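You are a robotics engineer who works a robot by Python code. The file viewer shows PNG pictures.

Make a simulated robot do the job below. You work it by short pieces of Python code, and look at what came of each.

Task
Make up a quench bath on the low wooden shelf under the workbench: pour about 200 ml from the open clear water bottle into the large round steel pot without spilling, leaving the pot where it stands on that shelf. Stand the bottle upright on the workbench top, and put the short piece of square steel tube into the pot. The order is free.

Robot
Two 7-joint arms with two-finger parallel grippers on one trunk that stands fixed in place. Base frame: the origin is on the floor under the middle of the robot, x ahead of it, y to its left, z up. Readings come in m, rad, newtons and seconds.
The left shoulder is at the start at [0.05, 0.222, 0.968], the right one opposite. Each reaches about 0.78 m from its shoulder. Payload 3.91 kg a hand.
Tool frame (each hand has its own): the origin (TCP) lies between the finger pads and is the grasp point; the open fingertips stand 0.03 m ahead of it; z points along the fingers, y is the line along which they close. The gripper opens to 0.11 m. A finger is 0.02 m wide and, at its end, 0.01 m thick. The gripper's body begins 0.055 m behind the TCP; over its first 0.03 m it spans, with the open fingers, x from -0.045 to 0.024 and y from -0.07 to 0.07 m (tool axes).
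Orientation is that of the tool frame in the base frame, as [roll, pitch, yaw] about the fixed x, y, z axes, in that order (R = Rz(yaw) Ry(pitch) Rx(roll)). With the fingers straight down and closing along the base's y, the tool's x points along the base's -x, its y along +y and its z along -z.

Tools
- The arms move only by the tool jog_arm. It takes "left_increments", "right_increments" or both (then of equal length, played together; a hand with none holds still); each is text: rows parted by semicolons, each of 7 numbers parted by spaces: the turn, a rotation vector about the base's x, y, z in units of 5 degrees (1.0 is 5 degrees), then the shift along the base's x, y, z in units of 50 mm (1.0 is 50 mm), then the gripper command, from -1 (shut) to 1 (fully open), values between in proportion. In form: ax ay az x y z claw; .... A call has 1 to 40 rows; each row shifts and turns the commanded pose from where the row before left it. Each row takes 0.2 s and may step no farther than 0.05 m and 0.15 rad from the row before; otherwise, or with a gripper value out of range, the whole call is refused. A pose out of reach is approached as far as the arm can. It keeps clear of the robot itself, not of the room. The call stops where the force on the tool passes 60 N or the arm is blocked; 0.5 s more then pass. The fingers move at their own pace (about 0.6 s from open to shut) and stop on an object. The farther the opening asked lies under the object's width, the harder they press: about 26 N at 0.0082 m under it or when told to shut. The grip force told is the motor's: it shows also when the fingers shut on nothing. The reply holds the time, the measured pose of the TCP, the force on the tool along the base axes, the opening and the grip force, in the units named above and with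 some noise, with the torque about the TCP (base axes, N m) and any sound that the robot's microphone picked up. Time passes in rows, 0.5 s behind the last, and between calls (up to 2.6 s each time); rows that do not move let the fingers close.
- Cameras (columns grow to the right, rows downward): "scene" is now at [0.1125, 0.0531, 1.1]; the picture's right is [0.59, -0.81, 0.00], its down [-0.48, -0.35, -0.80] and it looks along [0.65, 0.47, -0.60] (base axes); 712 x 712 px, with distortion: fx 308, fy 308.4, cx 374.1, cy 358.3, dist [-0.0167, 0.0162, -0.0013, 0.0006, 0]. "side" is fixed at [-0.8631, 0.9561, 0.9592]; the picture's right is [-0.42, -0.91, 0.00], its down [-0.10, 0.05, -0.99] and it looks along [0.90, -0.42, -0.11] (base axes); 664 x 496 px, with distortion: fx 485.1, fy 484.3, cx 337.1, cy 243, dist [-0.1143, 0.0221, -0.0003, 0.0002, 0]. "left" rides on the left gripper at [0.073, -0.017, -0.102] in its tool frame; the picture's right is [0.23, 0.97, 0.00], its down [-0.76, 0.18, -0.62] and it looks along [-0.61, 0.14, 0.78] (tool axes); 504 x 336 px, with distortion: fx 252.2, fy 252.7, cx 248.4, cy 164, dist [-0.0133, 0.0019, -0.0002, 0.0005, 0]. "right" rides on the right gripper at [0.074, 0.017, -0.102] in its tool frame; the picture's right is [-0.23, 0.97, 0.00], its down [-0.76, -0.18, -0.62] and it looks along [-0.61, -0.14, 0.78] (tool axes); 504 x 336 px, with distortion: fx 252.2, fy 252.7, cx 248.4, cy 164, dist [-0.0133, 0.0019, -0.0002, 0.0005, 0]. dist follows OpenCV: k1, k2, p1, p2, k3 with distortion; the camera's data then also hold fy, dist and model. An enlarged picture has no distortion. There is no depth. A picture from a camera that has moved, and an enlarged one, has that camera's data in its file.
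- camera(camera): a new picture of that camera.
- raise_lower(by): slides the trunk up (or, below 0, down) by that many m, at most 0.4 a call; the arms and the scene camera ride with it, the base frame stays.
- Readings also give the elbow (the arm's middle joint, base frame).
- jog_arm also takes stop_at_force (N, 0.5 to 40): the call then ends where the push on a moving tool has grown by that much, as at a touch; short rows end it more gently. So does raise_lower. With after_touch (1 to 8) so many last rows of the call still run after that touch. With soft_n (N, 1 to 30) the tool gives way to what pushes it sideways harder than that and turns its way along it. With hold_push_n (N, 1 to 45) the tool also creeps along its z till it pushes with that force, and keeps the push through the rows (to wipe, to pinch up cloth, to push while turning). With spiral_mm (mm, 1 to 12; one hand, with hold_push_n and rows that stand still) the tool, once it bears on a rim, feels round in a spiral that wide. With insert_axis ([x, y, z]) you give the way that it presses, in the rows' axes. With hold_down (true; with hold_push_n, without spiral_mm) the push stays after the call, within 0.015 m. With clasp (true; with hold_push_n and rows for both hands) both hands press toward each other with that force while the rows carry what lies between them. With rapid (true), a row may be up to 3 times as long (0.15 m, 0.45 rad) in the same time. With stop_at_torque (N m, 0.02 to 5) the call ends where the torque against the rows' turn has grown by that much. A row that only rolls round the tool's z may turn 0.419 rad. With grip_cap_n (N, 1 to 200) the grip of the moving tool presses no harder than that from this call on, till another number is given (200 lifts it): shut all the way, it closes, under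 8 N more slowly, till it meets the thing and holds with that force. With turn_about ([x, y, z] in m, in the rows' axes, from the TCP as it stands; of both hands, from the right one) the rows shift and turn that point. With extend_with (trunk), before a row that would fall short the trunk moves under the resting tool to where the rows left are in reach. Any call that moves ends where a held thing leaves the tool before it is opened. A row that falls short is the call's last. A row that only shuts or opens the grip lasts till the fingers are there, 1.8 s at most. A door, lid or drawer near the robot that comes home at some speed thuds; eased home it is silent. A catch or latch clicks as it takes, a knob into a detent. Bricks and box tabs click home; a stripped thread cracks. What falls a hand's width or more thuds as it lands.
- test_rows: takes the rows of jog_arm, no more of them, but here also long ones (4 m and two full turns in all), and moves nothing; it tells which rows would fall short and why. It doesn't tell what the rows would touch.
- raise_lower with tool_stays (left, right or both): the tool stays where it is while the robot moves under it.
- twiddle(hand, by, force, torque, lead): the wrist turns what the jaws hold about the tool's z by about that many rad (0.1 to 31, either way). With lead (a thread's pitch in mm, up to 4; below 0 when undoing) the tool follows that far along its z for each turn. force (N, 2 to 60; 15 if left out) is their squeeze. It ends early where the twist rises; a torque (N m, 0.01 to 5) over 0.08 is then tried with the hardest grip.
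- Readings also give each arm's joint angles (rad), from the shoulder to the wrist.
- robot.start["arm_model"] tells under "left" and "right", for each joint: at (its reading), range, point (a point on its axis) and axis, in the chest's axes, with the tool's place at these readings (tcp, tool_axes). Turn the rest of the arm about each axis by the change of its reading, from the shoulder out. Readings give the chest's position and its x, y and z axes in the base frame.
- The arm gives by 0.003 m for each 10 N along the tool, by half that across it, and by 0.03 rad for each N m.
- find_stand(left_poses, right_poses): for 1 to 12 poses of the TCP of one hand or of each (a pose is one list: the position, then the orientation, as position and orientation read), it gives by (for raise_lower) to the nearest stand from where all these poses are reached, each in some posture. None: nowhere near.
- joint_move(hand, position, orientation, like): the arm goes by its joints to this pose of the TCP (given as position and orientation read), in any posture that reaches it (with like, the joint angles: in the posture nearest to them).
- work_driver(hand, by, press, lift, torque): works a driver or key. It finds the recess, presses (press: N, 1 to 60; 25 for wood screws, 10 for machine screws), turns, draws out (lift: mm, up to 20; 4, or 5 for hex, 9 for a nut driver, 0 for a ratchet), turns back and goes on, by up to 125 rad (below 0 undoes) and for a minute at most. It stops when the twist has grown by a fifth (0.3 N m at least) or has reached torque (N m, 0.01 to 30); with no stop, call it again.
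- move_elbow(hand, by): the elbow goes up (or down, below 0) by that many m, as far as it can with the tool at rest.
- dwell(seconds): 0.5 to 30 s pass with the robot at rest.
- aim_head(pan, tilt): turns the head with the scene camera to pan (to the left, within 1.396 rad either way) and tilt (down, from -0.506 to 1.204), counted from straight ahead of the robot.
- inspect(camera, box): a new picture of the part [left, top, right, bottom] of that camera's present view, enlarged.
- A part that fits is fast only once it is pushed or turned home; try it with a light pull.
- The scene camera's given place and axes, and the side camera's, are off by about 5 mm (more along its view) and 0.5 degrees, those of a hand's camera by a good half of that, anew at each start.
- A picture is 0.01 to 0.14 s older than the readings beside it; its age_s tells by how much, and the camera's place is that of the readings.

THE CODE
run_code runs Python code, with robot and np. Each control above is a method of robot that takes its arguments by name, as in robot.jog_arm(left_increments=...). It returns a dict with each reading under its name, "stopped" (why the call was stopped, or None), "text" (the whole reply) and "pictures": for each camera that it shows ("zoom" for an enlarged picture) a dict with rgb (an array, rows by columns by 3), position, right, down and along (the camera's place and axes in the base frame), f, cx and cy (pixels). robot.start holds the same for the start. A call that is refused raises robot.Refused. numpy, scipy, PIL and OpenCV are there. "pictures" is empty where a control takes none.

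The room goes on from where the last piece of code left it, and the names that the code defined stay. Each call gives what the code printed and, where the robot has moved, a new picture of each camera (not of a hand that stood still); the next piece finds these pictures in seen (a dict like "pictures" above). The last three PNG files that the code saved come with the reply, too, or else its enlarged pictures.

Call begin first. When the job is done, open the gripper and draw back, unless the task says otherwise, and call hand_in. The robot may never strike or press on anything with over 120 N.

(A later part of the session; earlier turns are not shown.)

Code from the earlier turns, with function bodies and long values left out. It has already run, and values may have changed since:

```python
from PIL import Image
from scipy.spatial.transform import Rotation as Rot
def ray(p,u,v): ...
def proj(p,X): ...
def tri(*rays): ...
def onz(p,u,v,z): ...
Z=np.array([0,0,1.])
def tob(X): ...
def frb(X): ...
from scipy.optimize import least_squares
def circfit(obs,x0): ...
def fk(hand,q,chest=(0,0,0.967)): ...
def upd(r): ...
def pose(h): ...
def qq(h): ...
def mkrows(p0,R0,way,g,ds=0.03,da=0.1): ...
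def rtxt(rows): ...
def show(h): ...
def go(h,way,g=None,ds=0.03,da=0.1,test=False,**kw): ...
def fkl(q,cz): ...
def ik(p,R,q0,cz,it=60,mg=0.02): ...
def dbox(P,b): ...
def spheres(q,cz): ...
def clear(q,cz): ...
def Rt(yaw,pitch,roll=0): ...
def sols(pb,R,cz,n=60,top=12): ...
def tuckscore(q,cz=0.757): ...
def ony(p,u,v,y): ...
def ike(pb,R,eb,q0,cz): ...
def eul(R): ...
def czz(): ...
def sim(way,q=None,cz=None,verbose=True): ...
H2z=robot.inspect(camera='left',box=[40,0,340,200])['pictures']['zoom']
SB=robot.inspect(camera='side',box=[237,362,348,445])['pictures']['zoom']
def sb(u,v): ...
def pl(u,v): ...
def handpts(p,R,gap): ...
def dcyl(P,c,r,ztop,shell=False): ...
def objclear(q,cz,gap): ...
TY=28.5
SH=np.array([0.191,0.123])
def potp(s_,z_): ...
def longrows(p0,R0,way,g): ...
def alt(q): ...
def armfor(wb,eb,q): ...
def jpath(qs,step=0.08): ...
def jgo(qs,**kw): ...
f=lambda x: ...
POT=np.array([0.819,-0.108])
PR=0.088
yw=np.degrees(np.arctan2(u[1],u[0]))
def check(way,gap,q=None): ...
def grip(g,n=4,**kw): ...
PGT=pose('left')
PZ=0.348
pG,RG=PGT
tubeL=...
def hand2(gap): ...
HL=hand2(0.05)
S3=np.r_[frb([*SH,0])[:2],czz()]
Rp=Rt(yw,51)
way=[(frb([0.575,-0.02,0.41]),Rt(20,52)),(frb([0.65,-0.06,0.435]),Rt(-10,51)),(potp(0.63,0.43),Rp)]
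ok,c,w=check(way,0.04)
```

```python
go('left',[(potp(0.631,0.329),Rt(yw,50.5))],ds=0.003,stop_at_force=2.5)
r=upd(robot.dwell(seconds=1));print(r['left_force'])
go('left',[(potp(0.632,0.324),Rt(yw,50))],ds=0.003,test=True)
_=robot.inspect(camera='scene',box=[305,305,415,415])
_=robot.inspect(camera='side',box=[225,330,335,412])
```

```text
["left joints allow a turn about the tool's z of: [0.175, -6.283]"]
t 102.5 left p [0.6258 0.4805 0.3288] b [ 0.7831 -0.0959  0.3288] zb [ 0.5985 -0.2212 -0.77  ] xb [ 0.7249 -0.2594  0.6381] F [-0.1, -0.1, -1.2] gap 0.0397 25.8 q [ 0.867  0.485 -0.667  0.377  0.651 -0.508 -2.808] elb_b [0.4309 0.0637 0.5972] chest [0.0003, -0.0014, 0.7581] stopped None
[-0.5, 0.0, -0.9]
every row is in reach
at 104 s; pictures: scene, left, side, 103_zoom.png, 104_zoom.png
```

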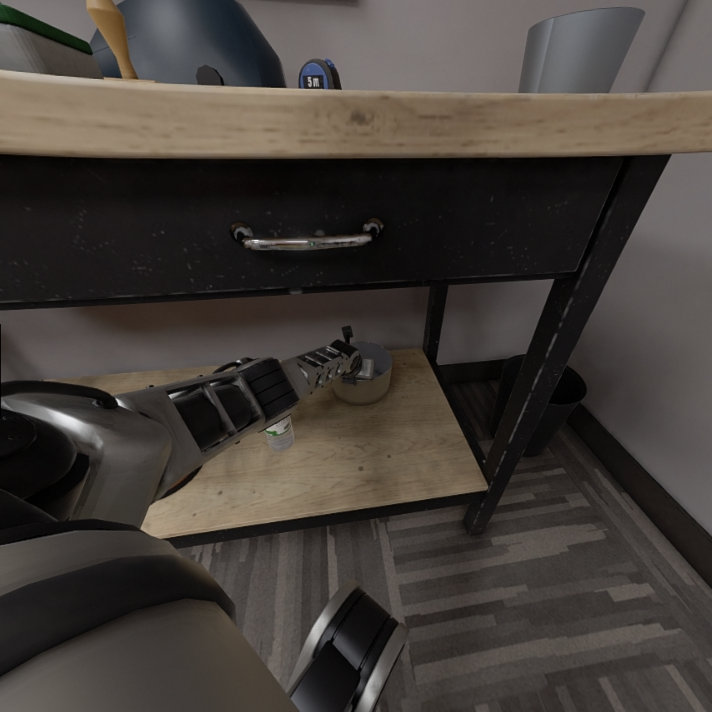

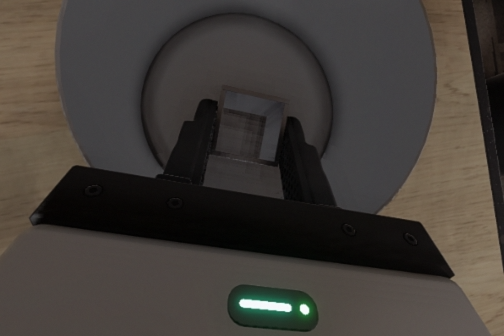

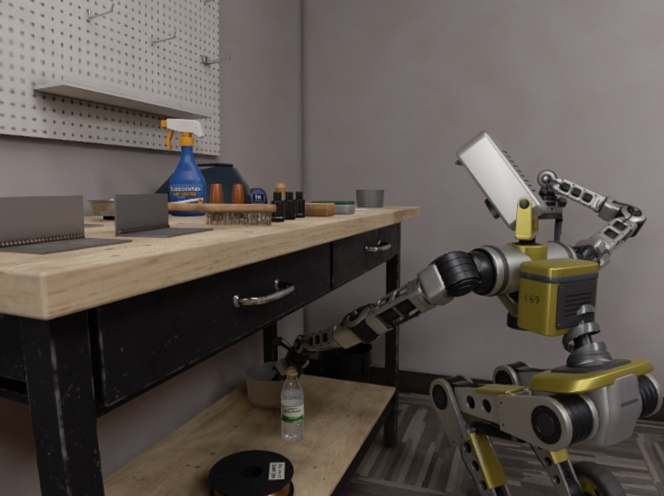

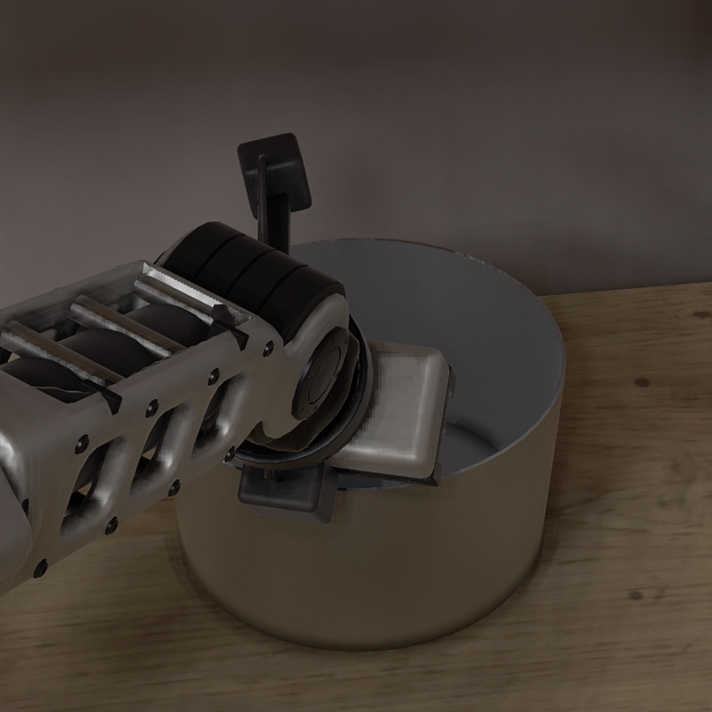

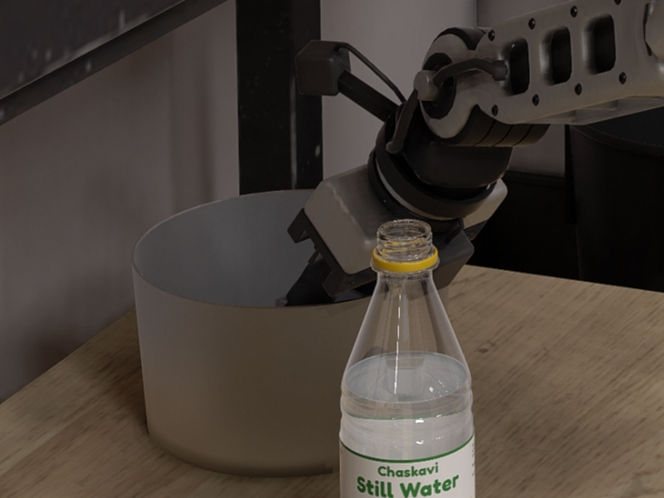

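```python
p,R=pose('left')
go('left',[(p+[0,0,0.002],R)])
r=grip(0.047/0.055-1,4);print(r['text'])
_=robot.camera(camera='left')
```

```text
["left joints allow a turn about the tool's z of: [0.175, -6.283]"]
t 104.1 left p [0.6246 0.4823 0.3298] b [ 0.7835 -0.0938  0.3298] zb [ 0.5985 -0.2212 -0.77  ] xb [ 0.7249 -0.2594  0.6381] F [0.4, 0.2, -1.8] gap 0.0397 26.1 q [ 0.871  0.487 -0.665  0.379  0.653 -0.511 -2.812] elb_b [0.4344 0.062  0.5959] chest [0.0003, -0.0014, 0.7581] stopped None
t 105.0 left p [0.6246 0.4824 0.3298] b [ 0.7836 -0.0937  0.3298] zb [ 0.5972 -0.2268 -0.7693] xb [ 0.722  -0.2657  0.6388] F [0.8, 0.2, -0.5] gap 0.0466 0.1 q [ 0.871  0.487 -0.663  0.375  0.667 -0.508 -2.834] elb_b [0.4344 0.062  0.5959] chest [0.0002, -0.0015, 0.7581] stopped None
t: 105.0
left_position: [0.6246, 0.4824, 0.3298]
left_orientation: [3.135, -0.693, 0.424]
left_force: [0.8, 0.2, -0.5]
left_mean force: [0.09, 0.2, 0.04]
left_torque: [0.0, 0.01, 0.01]
left_finger_gap: 0.0466
left_gripper_force: 0.1
left_joint angles: [0.871, 0.487, -0.663, 0.375, 0.667, -0.508, -2.834]
left_elbow: [0.2664, 0.3487, 0.5959]
right_position: [0.3022, -0.3635, 0.8087]
right_orientation: [3.139, 0.0, -3.14]
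right_force: [-0.3, -0.1, -0.1]
right_mean force: [0.32, -0.18, 0.16]
right_torque: [0.0, -0.01, 0.02]
right_finger_gap: 0.11
right_gripper_force: 0.0
right_joint angles: [2.955, 1.234, -2.314, 1.885, -1.007, 2.014, -2.524]
right_elbow: [0.0856, -0.4985, 0.8664]
left joints allow a turn about the tool's z of: [0.175, -6.283]
trunk travel left (down, up): [0.0, 0.482]
chest position: [0.0002, -0.0015, 0.7581]
chest axes: [[1.0, 0.0, 0.0], [0.0, 1.0, 0.0], [0.0, 0.0, 1.0]]
head pan, tilt: [0.632, 0.644]
at 105 s; pictures: scene, left, side
```

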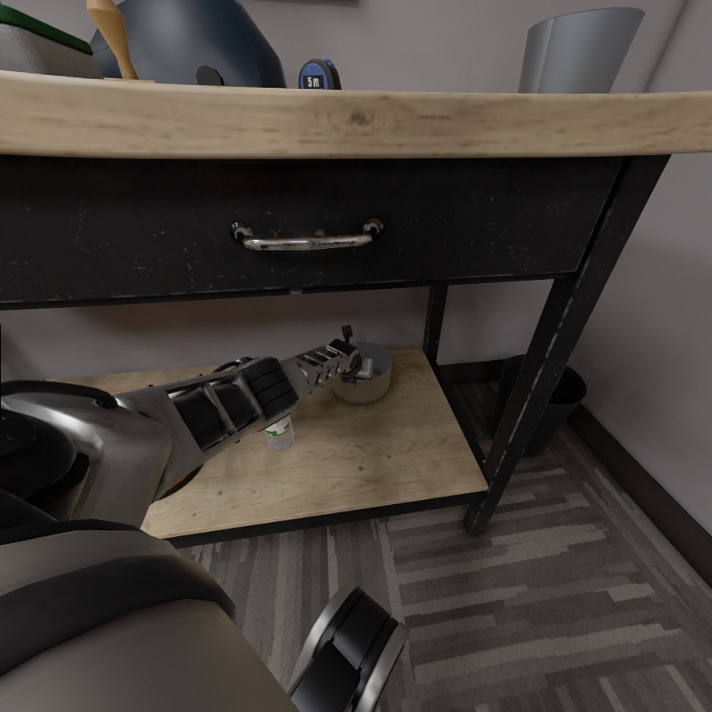

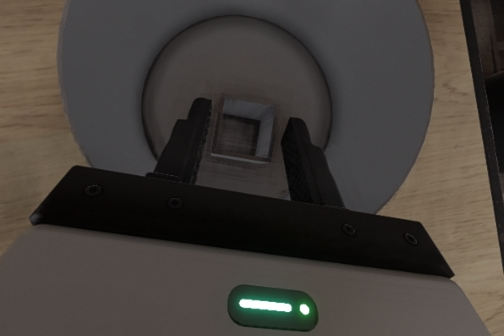

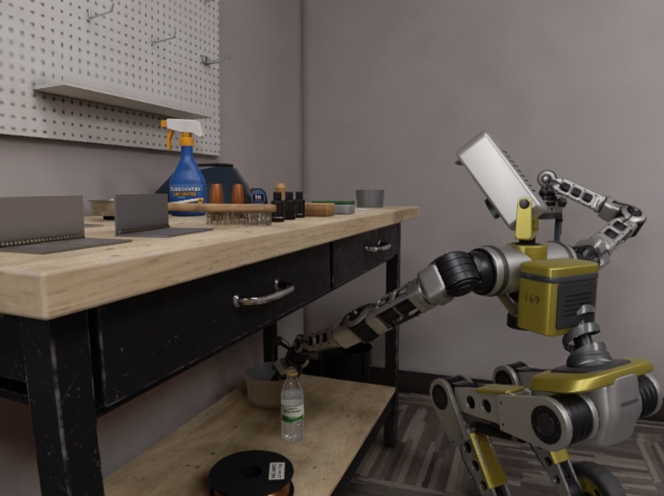

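```python
go('left',[(potp(0.628,0.36),Rt(yw,51)),(potp(0.62,0.43),Rt(yw,51))],ds=0.015)
H5=robot.camera(camera='left')['pictures']['left']
Image.fromarray(H5['rgb']).resize((1008,672),Image.LANCZOS).save('h5.png')
BY=-8;Rb=Rt(BY,0);BOT=np.array([0.636,0.111])
pre=frb([*BOT,0.345])-0.115*Rb[:,2]
way=[(frb([0.62,-0.08,0.44]),Rt(-20,35)),(frb([0.51,-0.02,0.42]),Rt(-12,15)),(frb([0.50,0.10,0.38]),Rt(BY,3)),(pre,Rb)]
check(way,0.11);go('left',way,test=True)
```

```text
["left joints allow a turn about the tool's z of: [0.524, -6.283]"]
t 107.0 left p [0.6152 0.4763 0.4312] b [ 0.7726 -0.0915  0.4312] zb [ 0.5888 -0.2141 -0.7795] xb [ 0.7323 -0.267   0.6265] F [0.7, 0.1, 0.5] gap 0.0466 0.1 q [ 0.775  0.744 -0.649  1.009  0.597 -0.916 -2.571] elb_b [0.4498 0.1434 0.61  ] chest [0.0002, -0.0015, 0.7581] stopped None
check True (np.float64(0.037), 'shelf') {'bot': 0.057, 'pot': 0.055, 'shelf': 0.044} [-0.43  0.89 -0.66  1.59 -1.31 -1.38 -0.71] [0.2994 0.3294 0.5713]
left hand would fall short: row 13, 14, 15, 16 (row 13: the arm would meet the robot's body; short by 0.013 m and 0.017 rad; another posture of the arm reaches the last pose; with extend_with the robot looks for a place from which the rows are in reach)
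at 107 s; pictures: scene, left, side, h5.png
```

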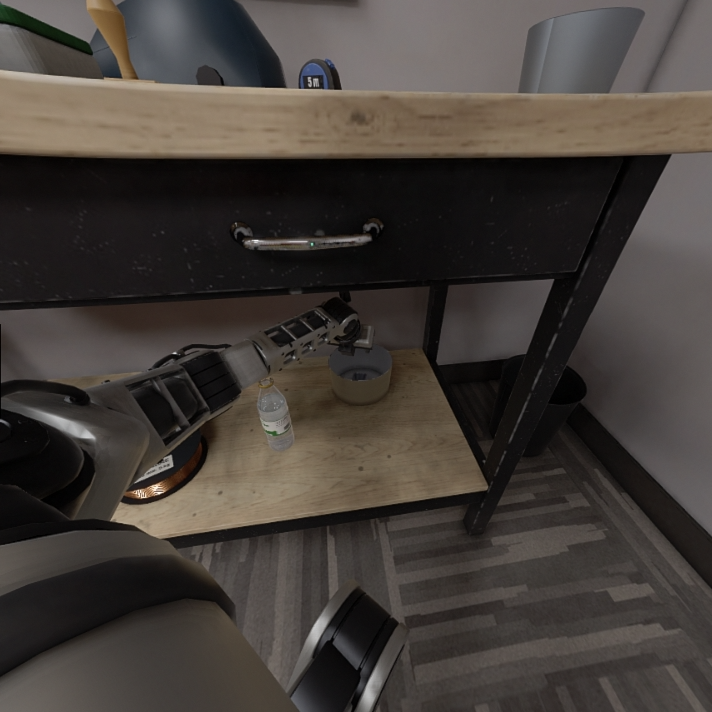

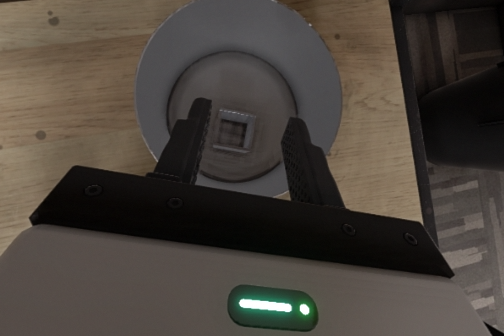

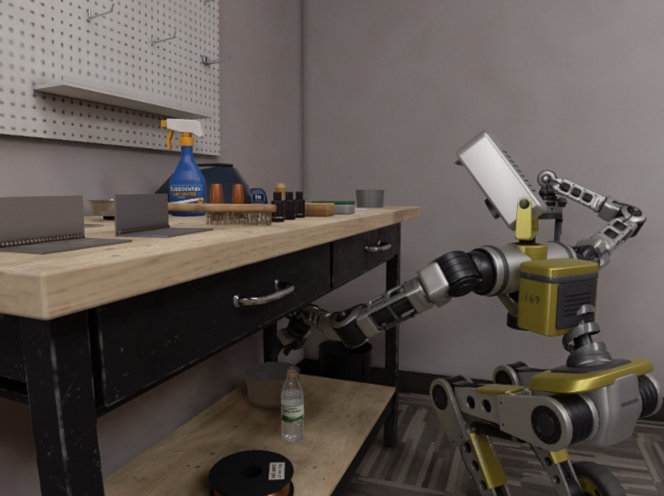

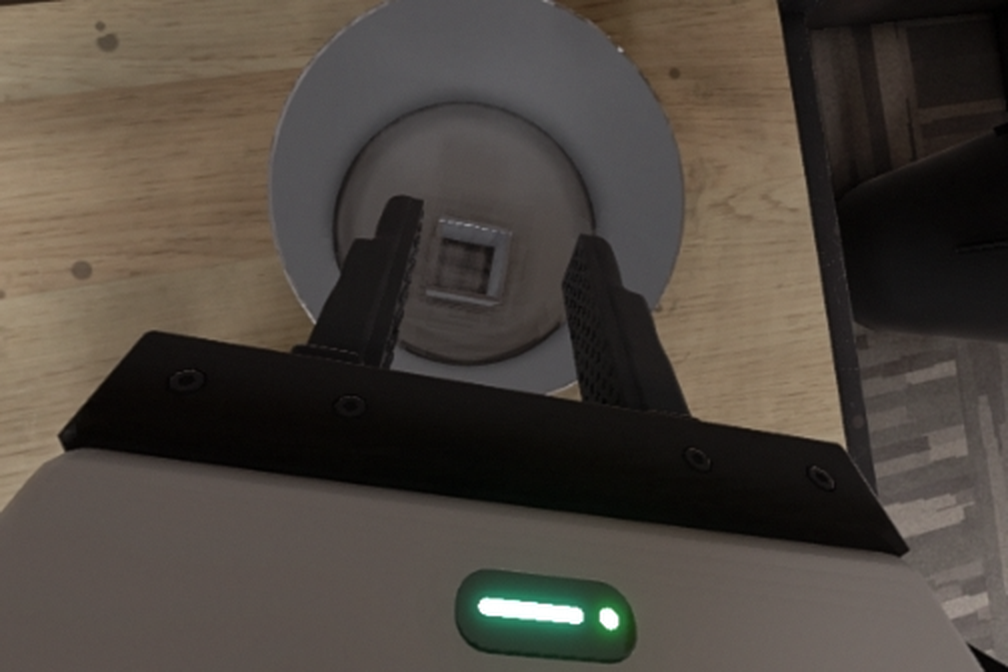

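```python
rim5=[(u_/2-.25,v_/2-.25) for u_,v_ in [(385,2),(320,57),(280,130),(270,190),(283,265),(310,320),(565,390),(658,305),(680,240),(683,180),(665,110),(622,48),(555,2)]]
f=lambda x:[np.hypot(*(onz(H5,*uv,0.347)[:2]-x[:2]))-x[2] for uv in rim5]
s=least_squares(f,[0.65,0.5,0.09]);print('pot',tob([*s.x[:2],0.347]),s.x[2])
print('tube',[tob(onz(H5,u_/2,v_/2,0.303)) for u_,v_ in [(438,218),(513,229),(502,305),(425,294)]])
BY=-12;Rb=Rt(BY,0);pre=frb([*BOT,0.345])-0.11*Rb[:,2]
way=[(frb([0.63,-0.09,0.46]),Rt(-30,28)),(frb([0.52,-0.01,0.46]),Rt(-35,8)),(frb([0.51,0.125,0.42]),Rt(-20,3)),(pre,Rb)]
ok,c,w=check(way,0.11)
t_=robot.test_rows(left_increments=rtxt(mkrows(*pose('left'),way,1.0)))['text'];print(t_)
if ok and c>0.02 and min(w.values())>0.025 and t_.startswith('every'):
    go('left',way[:1]);go('left',way[1:],g=1.0)
    H6=robot.camera(camera='left')['pictures']['left']
    Image.fromarray(H6['rgb']).resize((1008,672),Image.LANCZOS).save('h6.png')
```

```text
pot [ 0.8201 -0.1083  0.347 ] 0.08725449004415747
tube [array([ 0.8225, -0.0886,  0.303 ]), array([ 0.8118, -0.1252,  0.303 ]), array([ 0.7747, -0.1132,  0.303 ]), array([ 0.7864, -0.0759,  0.303 ])]
check True (np.float64(0.037), 'shelf') {'bot': 0.042, 'pot': 0.058, 'shelf': 0.044} [-0.64  0.59 -0.14  1.57 -1.72 -0.96 -0.65] [0.2104 0.3326 0.5463]
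every row is in reach
["left joints allow a turn about the tool's z of: [1.571, -1.745]"]
t 108.6 left p [0.5122 0.3764 0.4607] b [ 0.6291 -0.0905  0.4607] zb [ 0.7709 -0.436  -0.4643] xb [ 0.4034 -0.2297  0.8857] F [-0.1, 0.8, -0.1] gap 0.0466 0.0 q [ 0.136  0.951 -0.473  1.861 -0.075 -0.838 -1.943] elb_b [0.3895 0.2643 0.5826] chest [0.0011, -0.0005, 0.7582] stopped None
["left joints allow a turn about the tool's z of: [2.443, -3.665]"]
t 111.8 left p [0.2831 0.4662 0.3439] b [0.5287 0.1341 0.3439] zb [ 0.9763 -0.2163 -0.0048] xb [ 0.004  -0.0042  1.    ] F [-0.4, 0.4, 0.4] gap 0.1104 0.1 q [-0.648  0.51  -0.049  1.562 -1.824 -0.873 -0.62 ] elb_b [0.1932 0.3223 0.5381] chest [0.0003, -0.0001, 0.7594] stopped None
at 112 s; pictures: scene, left, side, h6.png
```

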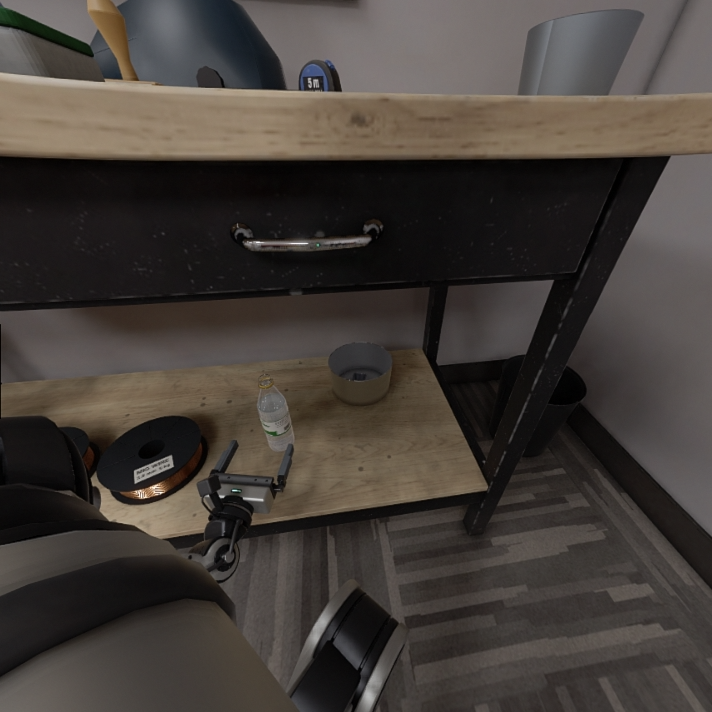

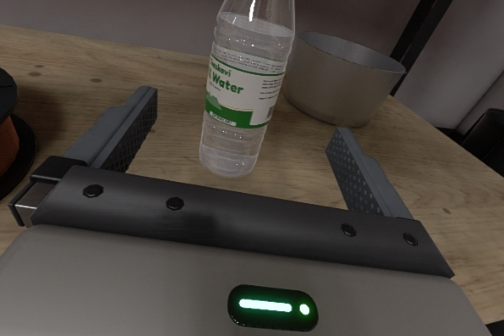

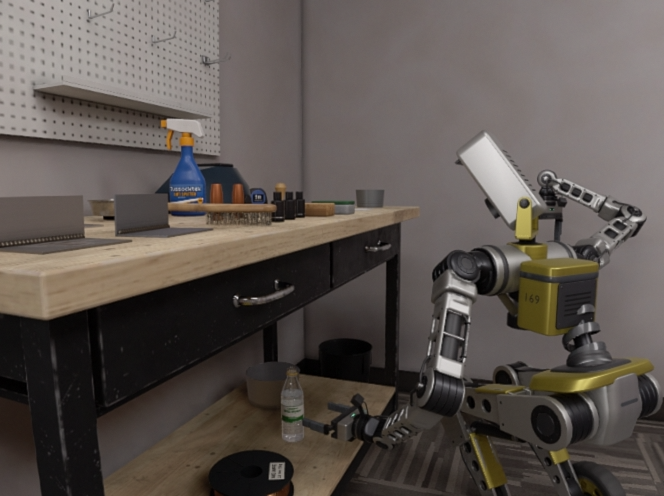

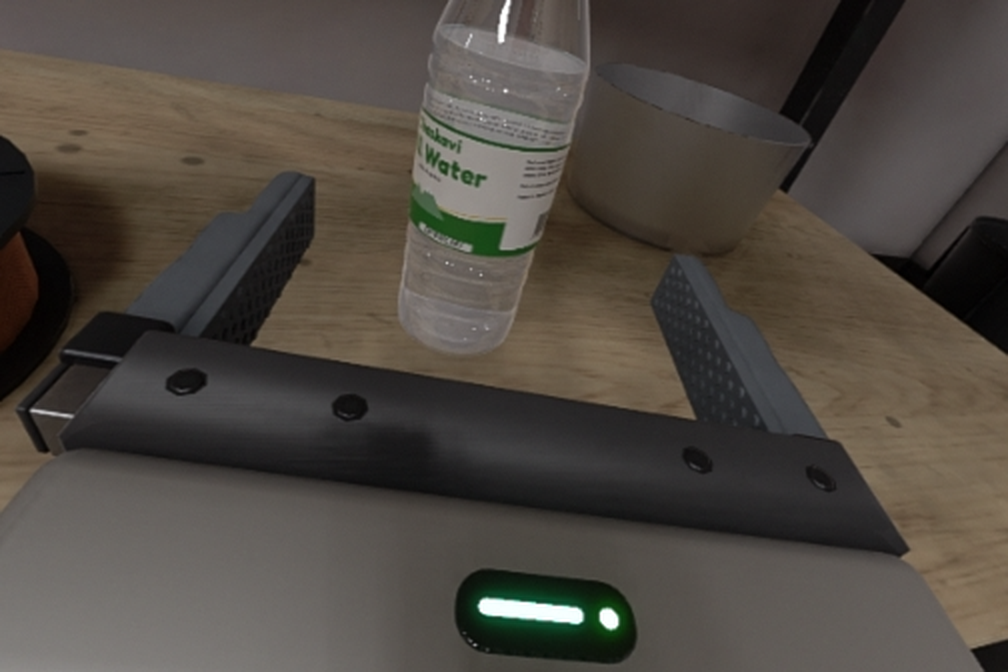

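```python
def sd(p,u_,v_,c):
    o,d=ray(p,u_,v_);d2=d[:2]/np.linalg.norm(d[:2]);w=c-o[:2];return abs(d2[0]*w[1]-d2[1]*w[0])
obs=[(H6,421/2,110/2),(H6,410/2,200/2),(H6,571/2,145/2),(H6,548/2,220/2),(H2z,284,140),(H2z,279,185),(H2z,181,125)]
obs2=[(SB,*sb(54,725)),(SB,*sb(448,712)),(SB,*sb(58,1005)),(SB,*sb(451,992))]
for ob in(obs,obs+obs2):
    s=least_squares(lambda x:[sd(p,a,b,x[:2])-x[2] for p,a,b in ob],[0.375,0.525,0.032]);print(tob([*s.x[:2],0]),s.x[2],np.abs(s.fun).max())
    s=least_squares(lambda x:[sd(p,a,b,x[:2])-0.0325 for p,a,b in ob],[0.375,0.525]);print(tob([*s.x[:2],0]),np.abs(s.fun).max())
for i in range(3):
    r=upd(robot.dwell(seconds=8));print([l for l in r['text'].split('\n') if l.startswith('left') and ('force' in l or 'torque' in l)])
```

```text
[0.6466 0.1102 0.    ] 0.032532159683920495 0.0002709568235853277
[0.6466 0.1102 0.    ] 0.00025801938507963307
[0.6358 0.1106 0.    ] 0.03172590770492159 0.0036658561277081725
[0.636  0.1106 0.    ] 0.004339070603610676
['left_force: [0.3, 0.2, 0.4]', 'left_mean force: [0.02, -0.05, 0.04]', 'left_torque: [-0.02, 0.02, -0.01]', 'left_gripper_force: 0.1']
['left_force: [0.0, -0.3, 0.1]', 'left_mean force: [0.0, 0.02, -0.03]', 'left_torque: [0.02, -0.01, 0.0]', 'left_gripper_force: 0.1']
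['left_force: [-0.3, -0.3, 0.2]', 'left_mean force: [0.02, -0.06, 0.04]', 'left_torque: [0.02, 0.02, -0.01]', 'left_gripper_force: 0.1']
at 136 s; pictures: scene, side
```

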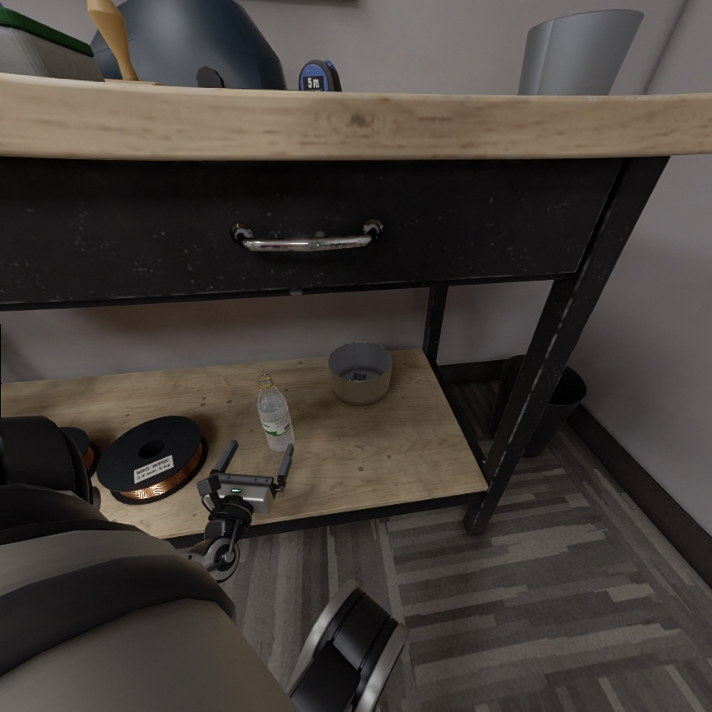

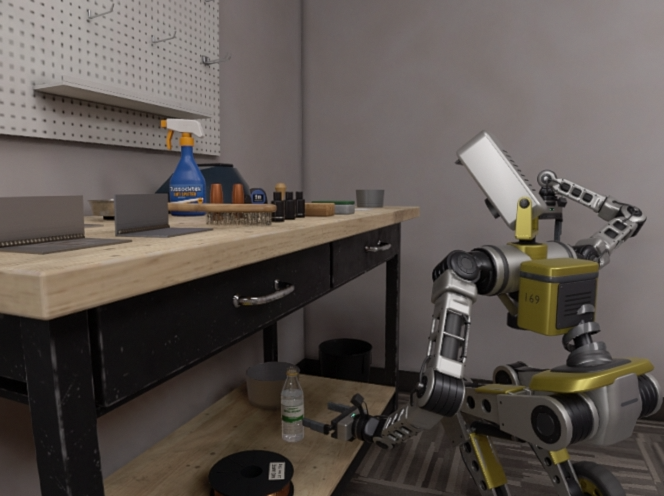

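```python
BOT=np.array([0.642,0.1103]);pb_=frb([*BOT,0.335])
go('left',[(pb_-0.07*Rb[:,2],Rb),(pb_,Rb)],ds=0.012,stop_at_force=4)
_=robot.inspect(camera='scene',box=[220,355,340,475])
_=robot.inspect(camera='side',box=[237,362,348,445])
```

```text
["left joints allow a turn about the tool's z of: [2.618, -3.491]"]
t 141.0 left p [0.3807 0.5295 0.3358] b [0.6427 0.1108 0.3358] zb [ 0.979  -0.2036 -0.0002] xb [ 0.0002 -0.      1.    ] F [1.0, 1.0, -0.7] gap 0.1104 0.2 q [-0.288  0.581 -0.091  1.237 -1.801 -0.738 -0.543] elb_b [0.2692 0.2758 0.5149] chest [0.0003, -0.0001, 0.7594] stopped None
at 141 s; pictures: scene, left, side, 124_zoom.png, 125_zoom.png
```

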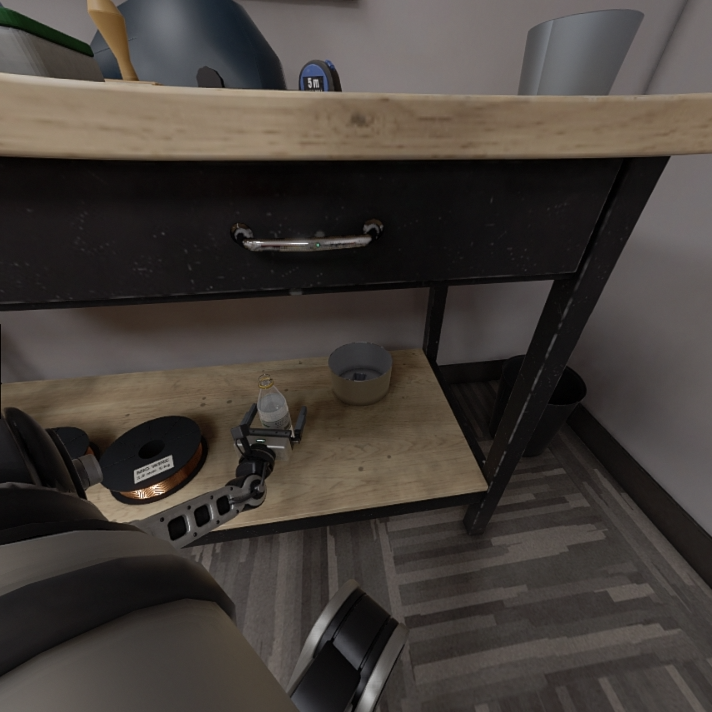

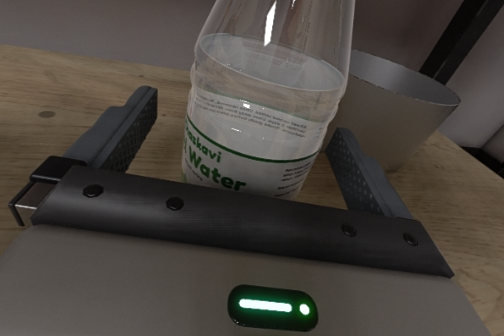

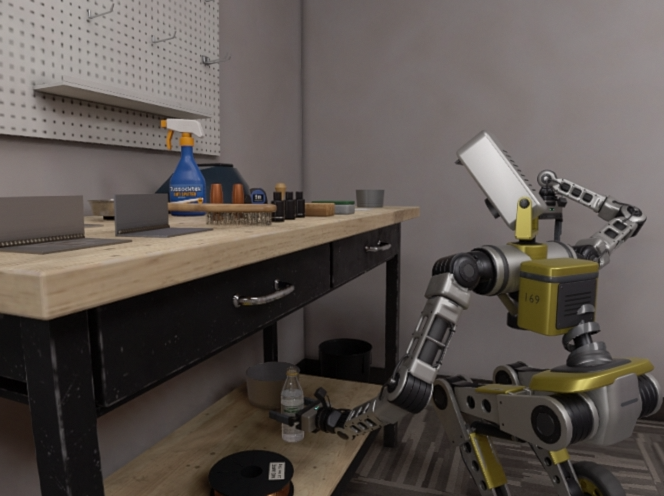

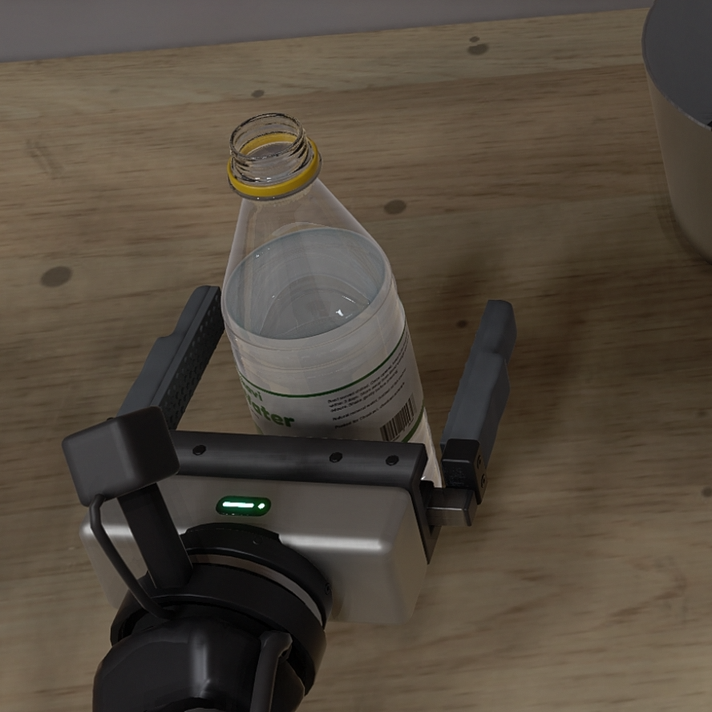

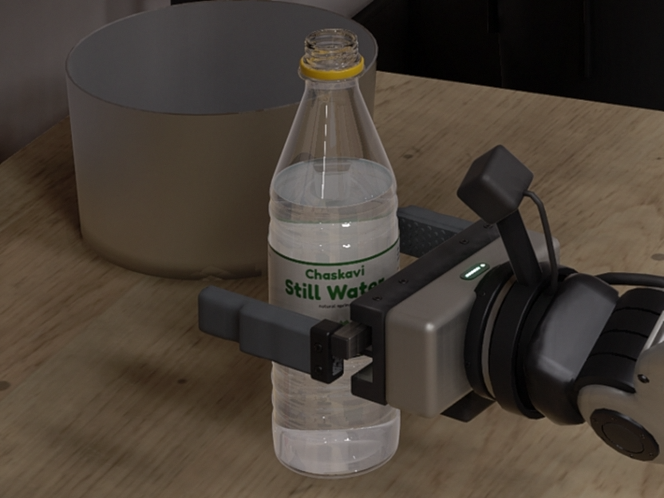

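```python
grip(0.075/0.055-1,3)
r=grip(-1,8,grip_cap_n=18)
PGB=pose('left')
go('left',[(pb_+[0,0,0.04],Rb)],ds=0.008)
def weigh(s=10):
    r=upd(robot.dwell(seconds=s));return np.array(r['left_mean force'])
weigh(1)
W0=[weigh(15) for i in range(2)];print(W0)
Zs=robot.inspect(camera='side',box=[237,350,348,433])['pictures']['zoom']
Zc=robot.inspect(camera='scene',box=[215,340,335,460])['pictures']['zoom']
PW=pose('left')
```

```text
t 142.0 left p [0.3807 0.5294 0.3357] b [0.6426 0.1108 0.3357] zb [ 0.9796 -0.2007  0.0028] xb [-0.0026  0.001   1.    ] F [-0.3, -0.2, 0.3] gap 0.0752 0.0 q [-0.288  0.581 -0.091  1.237 -1.801 -0.738 -0.545] elb_b [0.2692 0.2758 0.5149] chest [0.0003, -0.0001, 0.7594] stopped None
t 144.2 left p [0.3805 0.5297 0.3358] b [0.6427 0.1111 0.3358] zb [ 0.9792 -0.2027  0.0002] xb [-0.0001  0.0002  1.    ] F [0.8, -0.4, 0.2] gap 0.0611 14.5 q [-0.288  0.581 -0.091  1.237 -1.801 -0.738 -0.543] elb_b [0.2692 0.2758 0.5149] chest [0.0003, -0.0001, 0.7594] stopped None
["left joints allow a turn about the tool's z of: [2.443, -3.665]"]
t 145.7 left p [0.3815 0.5276 0.374 ] b [0.6419 0.1089 0.374 ] zb [ 0.9792 -0.2028  0.0013] xb [-0.0008  0.0027  1.    ] F [-0.1, 0.0, -4.2] gap 0.0611 15.2 q [-0.386  0.59   0.019  1.44  -1.679 -0.663 -0.712] elb_b [0.2531 0.2915 0.5228] chest [0.0004, 0.0001, 0.7593] stopped None
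[array([-0.01, -0.03, -4.09]), array([ 0.06,  0.01, -4.15])]
at 177 s; pictures: scene, left, side, 133_zoom.png, 134_zoom.png
```

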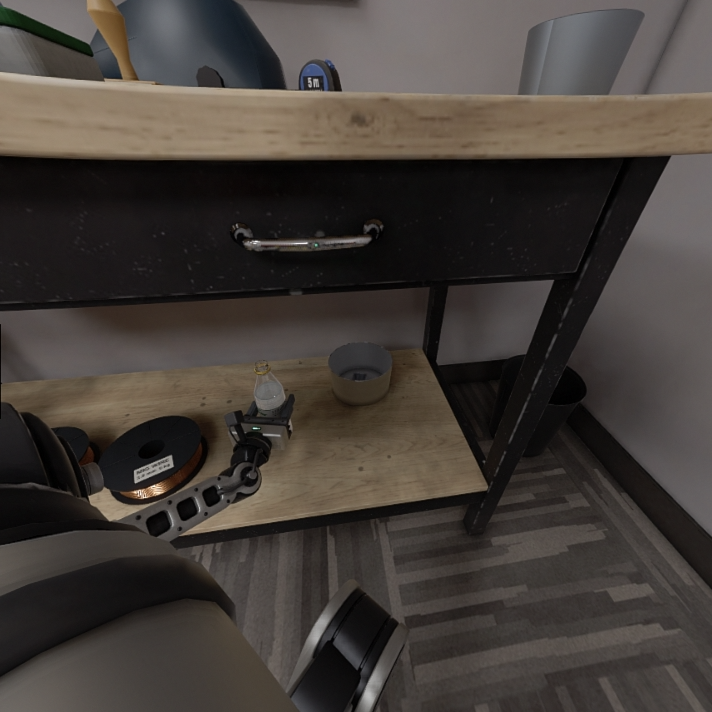

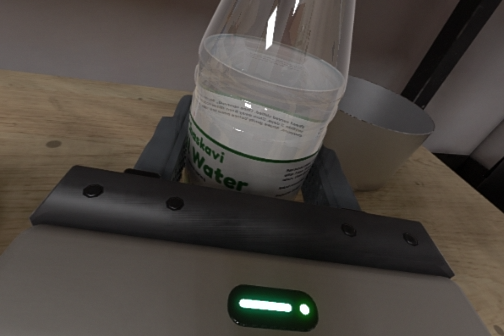

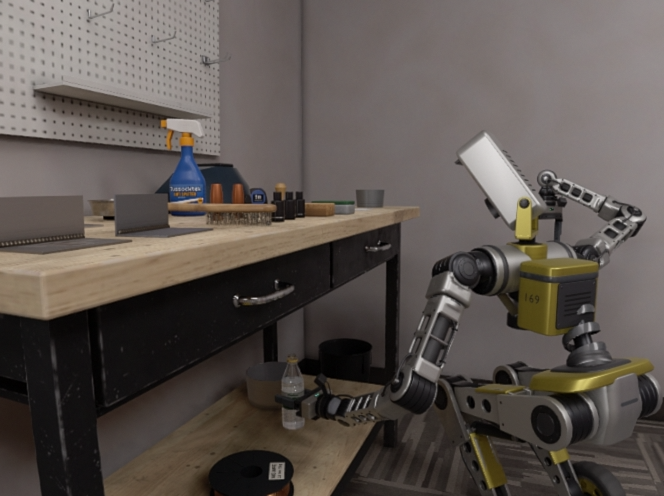

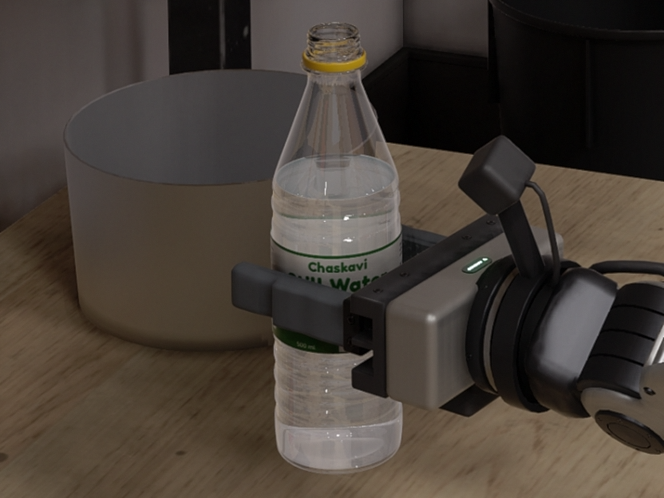

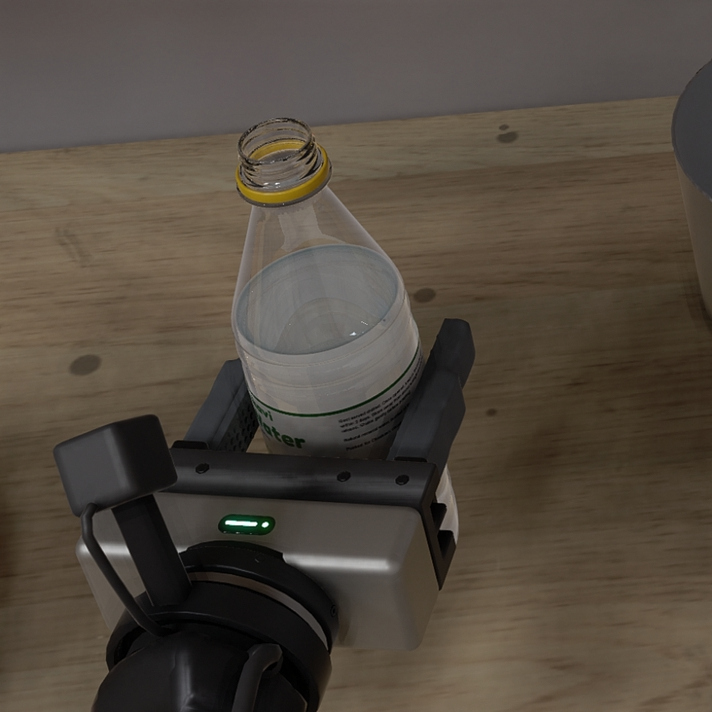

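```python
hh=np.array([0.002,0.008,0.058,0.061,0.110,0.113,0.133,0.139,0.165,0.188,0.195,0.212]);rr=np.array([0.027,0.0305,0.0305,0.0316,0.0316,0.0306,0.0306,0.029,0.0213,0.012,0.0106,0.0106])
hs=np.arange(0.002,0.212,0.0005);rs=np.interp(hs,hh,rr)
print('V at 0.138',(np.pi*rs[hs<0.139]**2).sum()*0.0005*1e6,'full',(np.pi*rs**2).sum()*0.0005*1e6)
def Vk(phi,head=0):
    f=np.radians(phi);lev=0.212*np.cos(f)-0.0106*np.sin(f)+head
    c=np.clip((lev-hs*np.cos(f))/np.sin(f)/rs,-1,1)
    return ((np.pi-np.arccos(c)+c*np.sqrt(1-c*c))*rs**2).sum()*0.0005*1e6
for f in range(60,92,2):print(f,round(Vk(f)),round(Vk(f,0.005)),round(Vk(f,0.01)))
LIPX=0.126
bp=[]
for h in np.arange(0,0.2125,0.004):
    r_=np.interp(h,hh,rr)+0.0015+(0.004 if 0.188<h<0.2 else 0)
    for a in np.linspace(0,2*np.pi,24,endpoint=False):bp.append((h-0.086,r_*np.cos(a),r_*np.sin(a)))
bp=np.array(bp)
POT=np.array([0.820,-0.108]);PR=0.0875;PZ=0.348
def pourpose(phi,lip,dl=-65,ty=-12):
    d=frb([np.cos(np.radians(dl)),np.sin(np.radians(dl)),0]);f=np.radians(phi)
    R=Rot.from_rotvec(np.cross(Z,d)*f).as_matrix()@Rt(ty,0)
    return frb(lip)-LIPX*R[:,0]-0.012*(np.cos(f)*d-np.sin(f)*Z),R
LIP=np.array([0.841,-0.072])
def lipz(phi): return np.interp(phi,[0,30,45,55,65,72,80,90],[0.51,0.485,0.45,0.425,0.402,0.39,0.38,0.375])
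def lipxy(phi): return LIP+np.interp(phi,[0,30,50,90],[0.125,0.045,0,0])*np.array([-0.6,0.8])
def PP(phi,ty=-12): return pourpose(phi,[*lipxy(phi),lipz(phi)],ty=ty)
for ty in(0,-12,-25):
    print('ty',ty);q=qq('left')
    for phi in [0,15,30,40,50,60,70,75,80,85,90]:
        p,R=PP(phi,ty);q=sim([(p,R)],q,verbose=False);P=tob(p+bp@R.T);err=np.linalg.norm(fkl(q,czz())[0]-p)
        print(phi,np.round(tob(p),3),'err %.4f'%err,np.round(q,2),'botpot %.3f'%dcyl(P,POT,PR,PZ,True).min(),'low %.3f'%P[:,2].min(),'handpot',objclear(q,czz(),0.062)['pot'],clear(q,czz())[0])
```

```text
V at 0.138 409.13207284574247 full 491.13849017832536
60 482 488 490
62 479 487 490
64 475 485 490
66 470 483 489
68 464 479 488
70 455 473 486
72 444 466 482
74 430 456 476
76 411 442 467
78 386 423 454
80 351 397 436
82 311 361 408
84 267 320 371
86 221 275 329
88 176 230 285
90 132 184 239
ty 0
0 [0.761 0.039 0.384] err 0.0001 [ 0.22  0.46 -0.04  0.94 -1.63 -0.63 -0.92] botpot 0.039 low 0.298 handpot 0.034 0.071
15 [0.771 0.036 0.379] err 0.0000 [ 0.25  0.43  0.05  0.95 -1.46 -0.52 -1.39] botpot 0.037 low 0.288 handpot 0.023 0.071
30 [0.783 0.031 0.382] err 0.0000 [ 0.31  0.4   0.11  0.96 -1.19 -0.5  -1.97] botpot 0.032 low 0.293 handpot 0.019 0.074
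40 [0.789 0.028 0.373] err 0.0000 [ 0.37  0.4   0.08  0.89 -1.08 -0.53 -2.21] botpot 0.023 low 0.289 handpot 0.008 0.063
50 [0.797 0.022 0.366] err 0.0000 [ 0.45  0.4   0.04  0.79 -1.02 -0.58 -2.41] botpot 0.010 low 0.289 handpot 0.004 0.048
60 [0.792 0.032 0.361] err 0.0000 [ 0.45  0.41  0.04  0.81 -0.93 -0.65 -2.64] botpot 0.008 low 0.293 handpot 0.02 0.037
70 [0.789 0.039 0.362] err 0.0000 [ 0.46  0.41  0.02  0.82 -0.86 -0.73 -2.86] botpot 0.005 low 0.305 handpot 0.031 0.033
75 [0.788 0.041 0.365] err 0.0001 [ 0.47  0.41  0.01  0.82 -0.83 -0.78 -2.96] botpot 0.005 low 0.314 handpot 0.036 0.034
80 [0.788 0.042 0.37 ] err 0.0001 [ 0.49  0.49 -0.18  0.83 -0.68 -0.89 -2.98] botpot 0.006 low 0.325 handpot 0.04 0.038
85 [0.788 0.043 0.378] err 0.0000 [ 0.54  0.59 -0.44  0.84 -0.49 -1.   -2.98] botpot 0.009 low 0.340 handpot 0.043 0.046
90 [0.788 0.042 0.387] err 0.0000 [ 0.62  0.66 -0.69  0.85 -0.31 -1.09 -2.98] botpot 0.013 low 0.354 handpot 0.046 0.054
ty -12
0 [0.761 0.039 0.384] err 0.0001 [ 0.16  0.6  -0.17  0.95 -1.77 -0.54 -0.62] botpot 0.039 low 0.298 handpot 0.033 0.071
15 [0.771 0.036 0.379] err 0.0000 [ 0.17  0.52  0.04  1.01 -1.48 -0.3  -1.27] botpot 0.037 low 0.289 handpot 0.02 0.076
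30 [0.783 0.031 0.382] err 0.0000 [ 0.23  0.62 -0.12  1.05 -0.73 -0.41 -2.07] botpot 0.032 low 0.293 handpot 0.018 0.082
40 [0.789 0.028 0.373] err 0.0000 [ 0.32  0.67 -0.27  1.   -0.51 -0.51 -2.3 ] botpot 0.023 low 0.289 handpot 0.008 0.064
50 [0.797 0.022 0.366] err 0.0000 [ 0.43  0.68 -0.39  0.92 -0.35 -0.59 -2.51] botpot 0.010 low 0.289 handpot 0.006 0.049
60 [0.792 0.032 0.361] err 0.0000 [ 0.46  0.7  -0.45  0.93 -0.23 -0.7  -2.7 ] botpot 0.008 low 0.293 handpot 0.022 0.038
70 [0.789 0.039 0.362] err 0.0000 [ 0.5   0.71 -0.51  0.92 -0.14 -0.82 -2.87] botpot 0.005 low 0.305 handpot 0.035 0.034
75 [0.788 0.041 0.365] err 0.0001 [ 0.53  0.71 -0.53  0.92 -0.11 -0.89 -2.96] botpot 0.005 low 0.314 handpot 0.041 0.036
80 [0.788 0.042 0.37 ] err 0.0000 [ 0.6   0.75 -0.68  0.91 -0.02 -0.96 -2.98] botpot 0.006 low 0.325 handpot 0.046 0.04
85 [0.788 0.043 0.378] err 0.0000 [ 0.71  0.8  -0.9   0.91  0.11 -1.02 -2.98] botpot 0.009 low 0.340 handpot 0.048 0.048
90 [0.788 0.042 0.387] err 0.0000 [ 0.84  0.82 -1.16  0.89  0.25 -1.07 -2.98] botpot 0.013 low 0.354 handpot 0.051 0.04
ty -25
0 [0.761 0.039 0.384] err 0.0001 [ 0.19  0.76 -0.41  0.88 -2.01 -0.56 -0.14] botpot 0.039 low 0.298 handpot 0.034 0.071
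15 [0.771 0.036 0.379] err 0.0000 [ 0.15  0.74 -0.21  0.99 -1.88 -0.22 -0.57] botpot 0.037 low 0.288 handpot 0.02 0.081
30 [0.783 0.031 0.382] err 0.0000 [ 0.28  0.37  0.49  1.06 -2.45  0.35 -0.91] botpot 0.032 low 0.293 handpot 0.017 0.073
40 [0.789 0.028 0.373] err 0.0000 [ 0.37  0.33  0.55  1.02 -2.77  0.47 -0.85] botpot 0.023 low 0.289 handpot 0.006 0.068
50 [0.797 0.022 0.366] err 0.0034 [ 0.49  0.84 -0.57  0.92 -2.84  0.45  0.25] botpot 0.010 low 0.289 handpot 0.005 0.055
60 [0.792 0.032 0.361] err 0.0000 [ 0.52  0.85 -0.63  0.95 -2.84  0.61  0.19] botpot 0.008 low 0.293 handpot 0.02 0.043
70 [0.789 0.039 0.362] err 0.0000 [ 0.59  0.84 -0.69  0.93 -2.79  0.77  0.05] botpot 0.005 low 0.305 handpot 0.035 0.039
75 [0.788 0.041 0.365] err 0.0000 [ 0.63  0.83 -0.71  0.91 -2.78  0.85 -0.01] botpot 0.005 low 0.314 handpot 0.041 0.041
80 [0.788 0.042 0.37 ] err 0.0000 [ 0.68  0.82 -0.74  0.89 -2.77  0.93 -0.07] botpot 0.006 low 0.325 handpot 0.046 0.045
85 [0.788 0.043 0.378] err 0.0000 [ 0.72  0.8  -0.76  0.87 -2.77  1.01 -0.14] botpot 0.009 low 0.340 handpot 0.05 0.053
90 [0.788 0.042 0.387] err 0.0000 [ 0.78  0.78 -0.79  0.83 -2.78  1.09 -0.2 ] botpot 0.013 low 0.354 handpot 0.053 0.049
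at 177 s; pictures: none, as the robot has not moved
```

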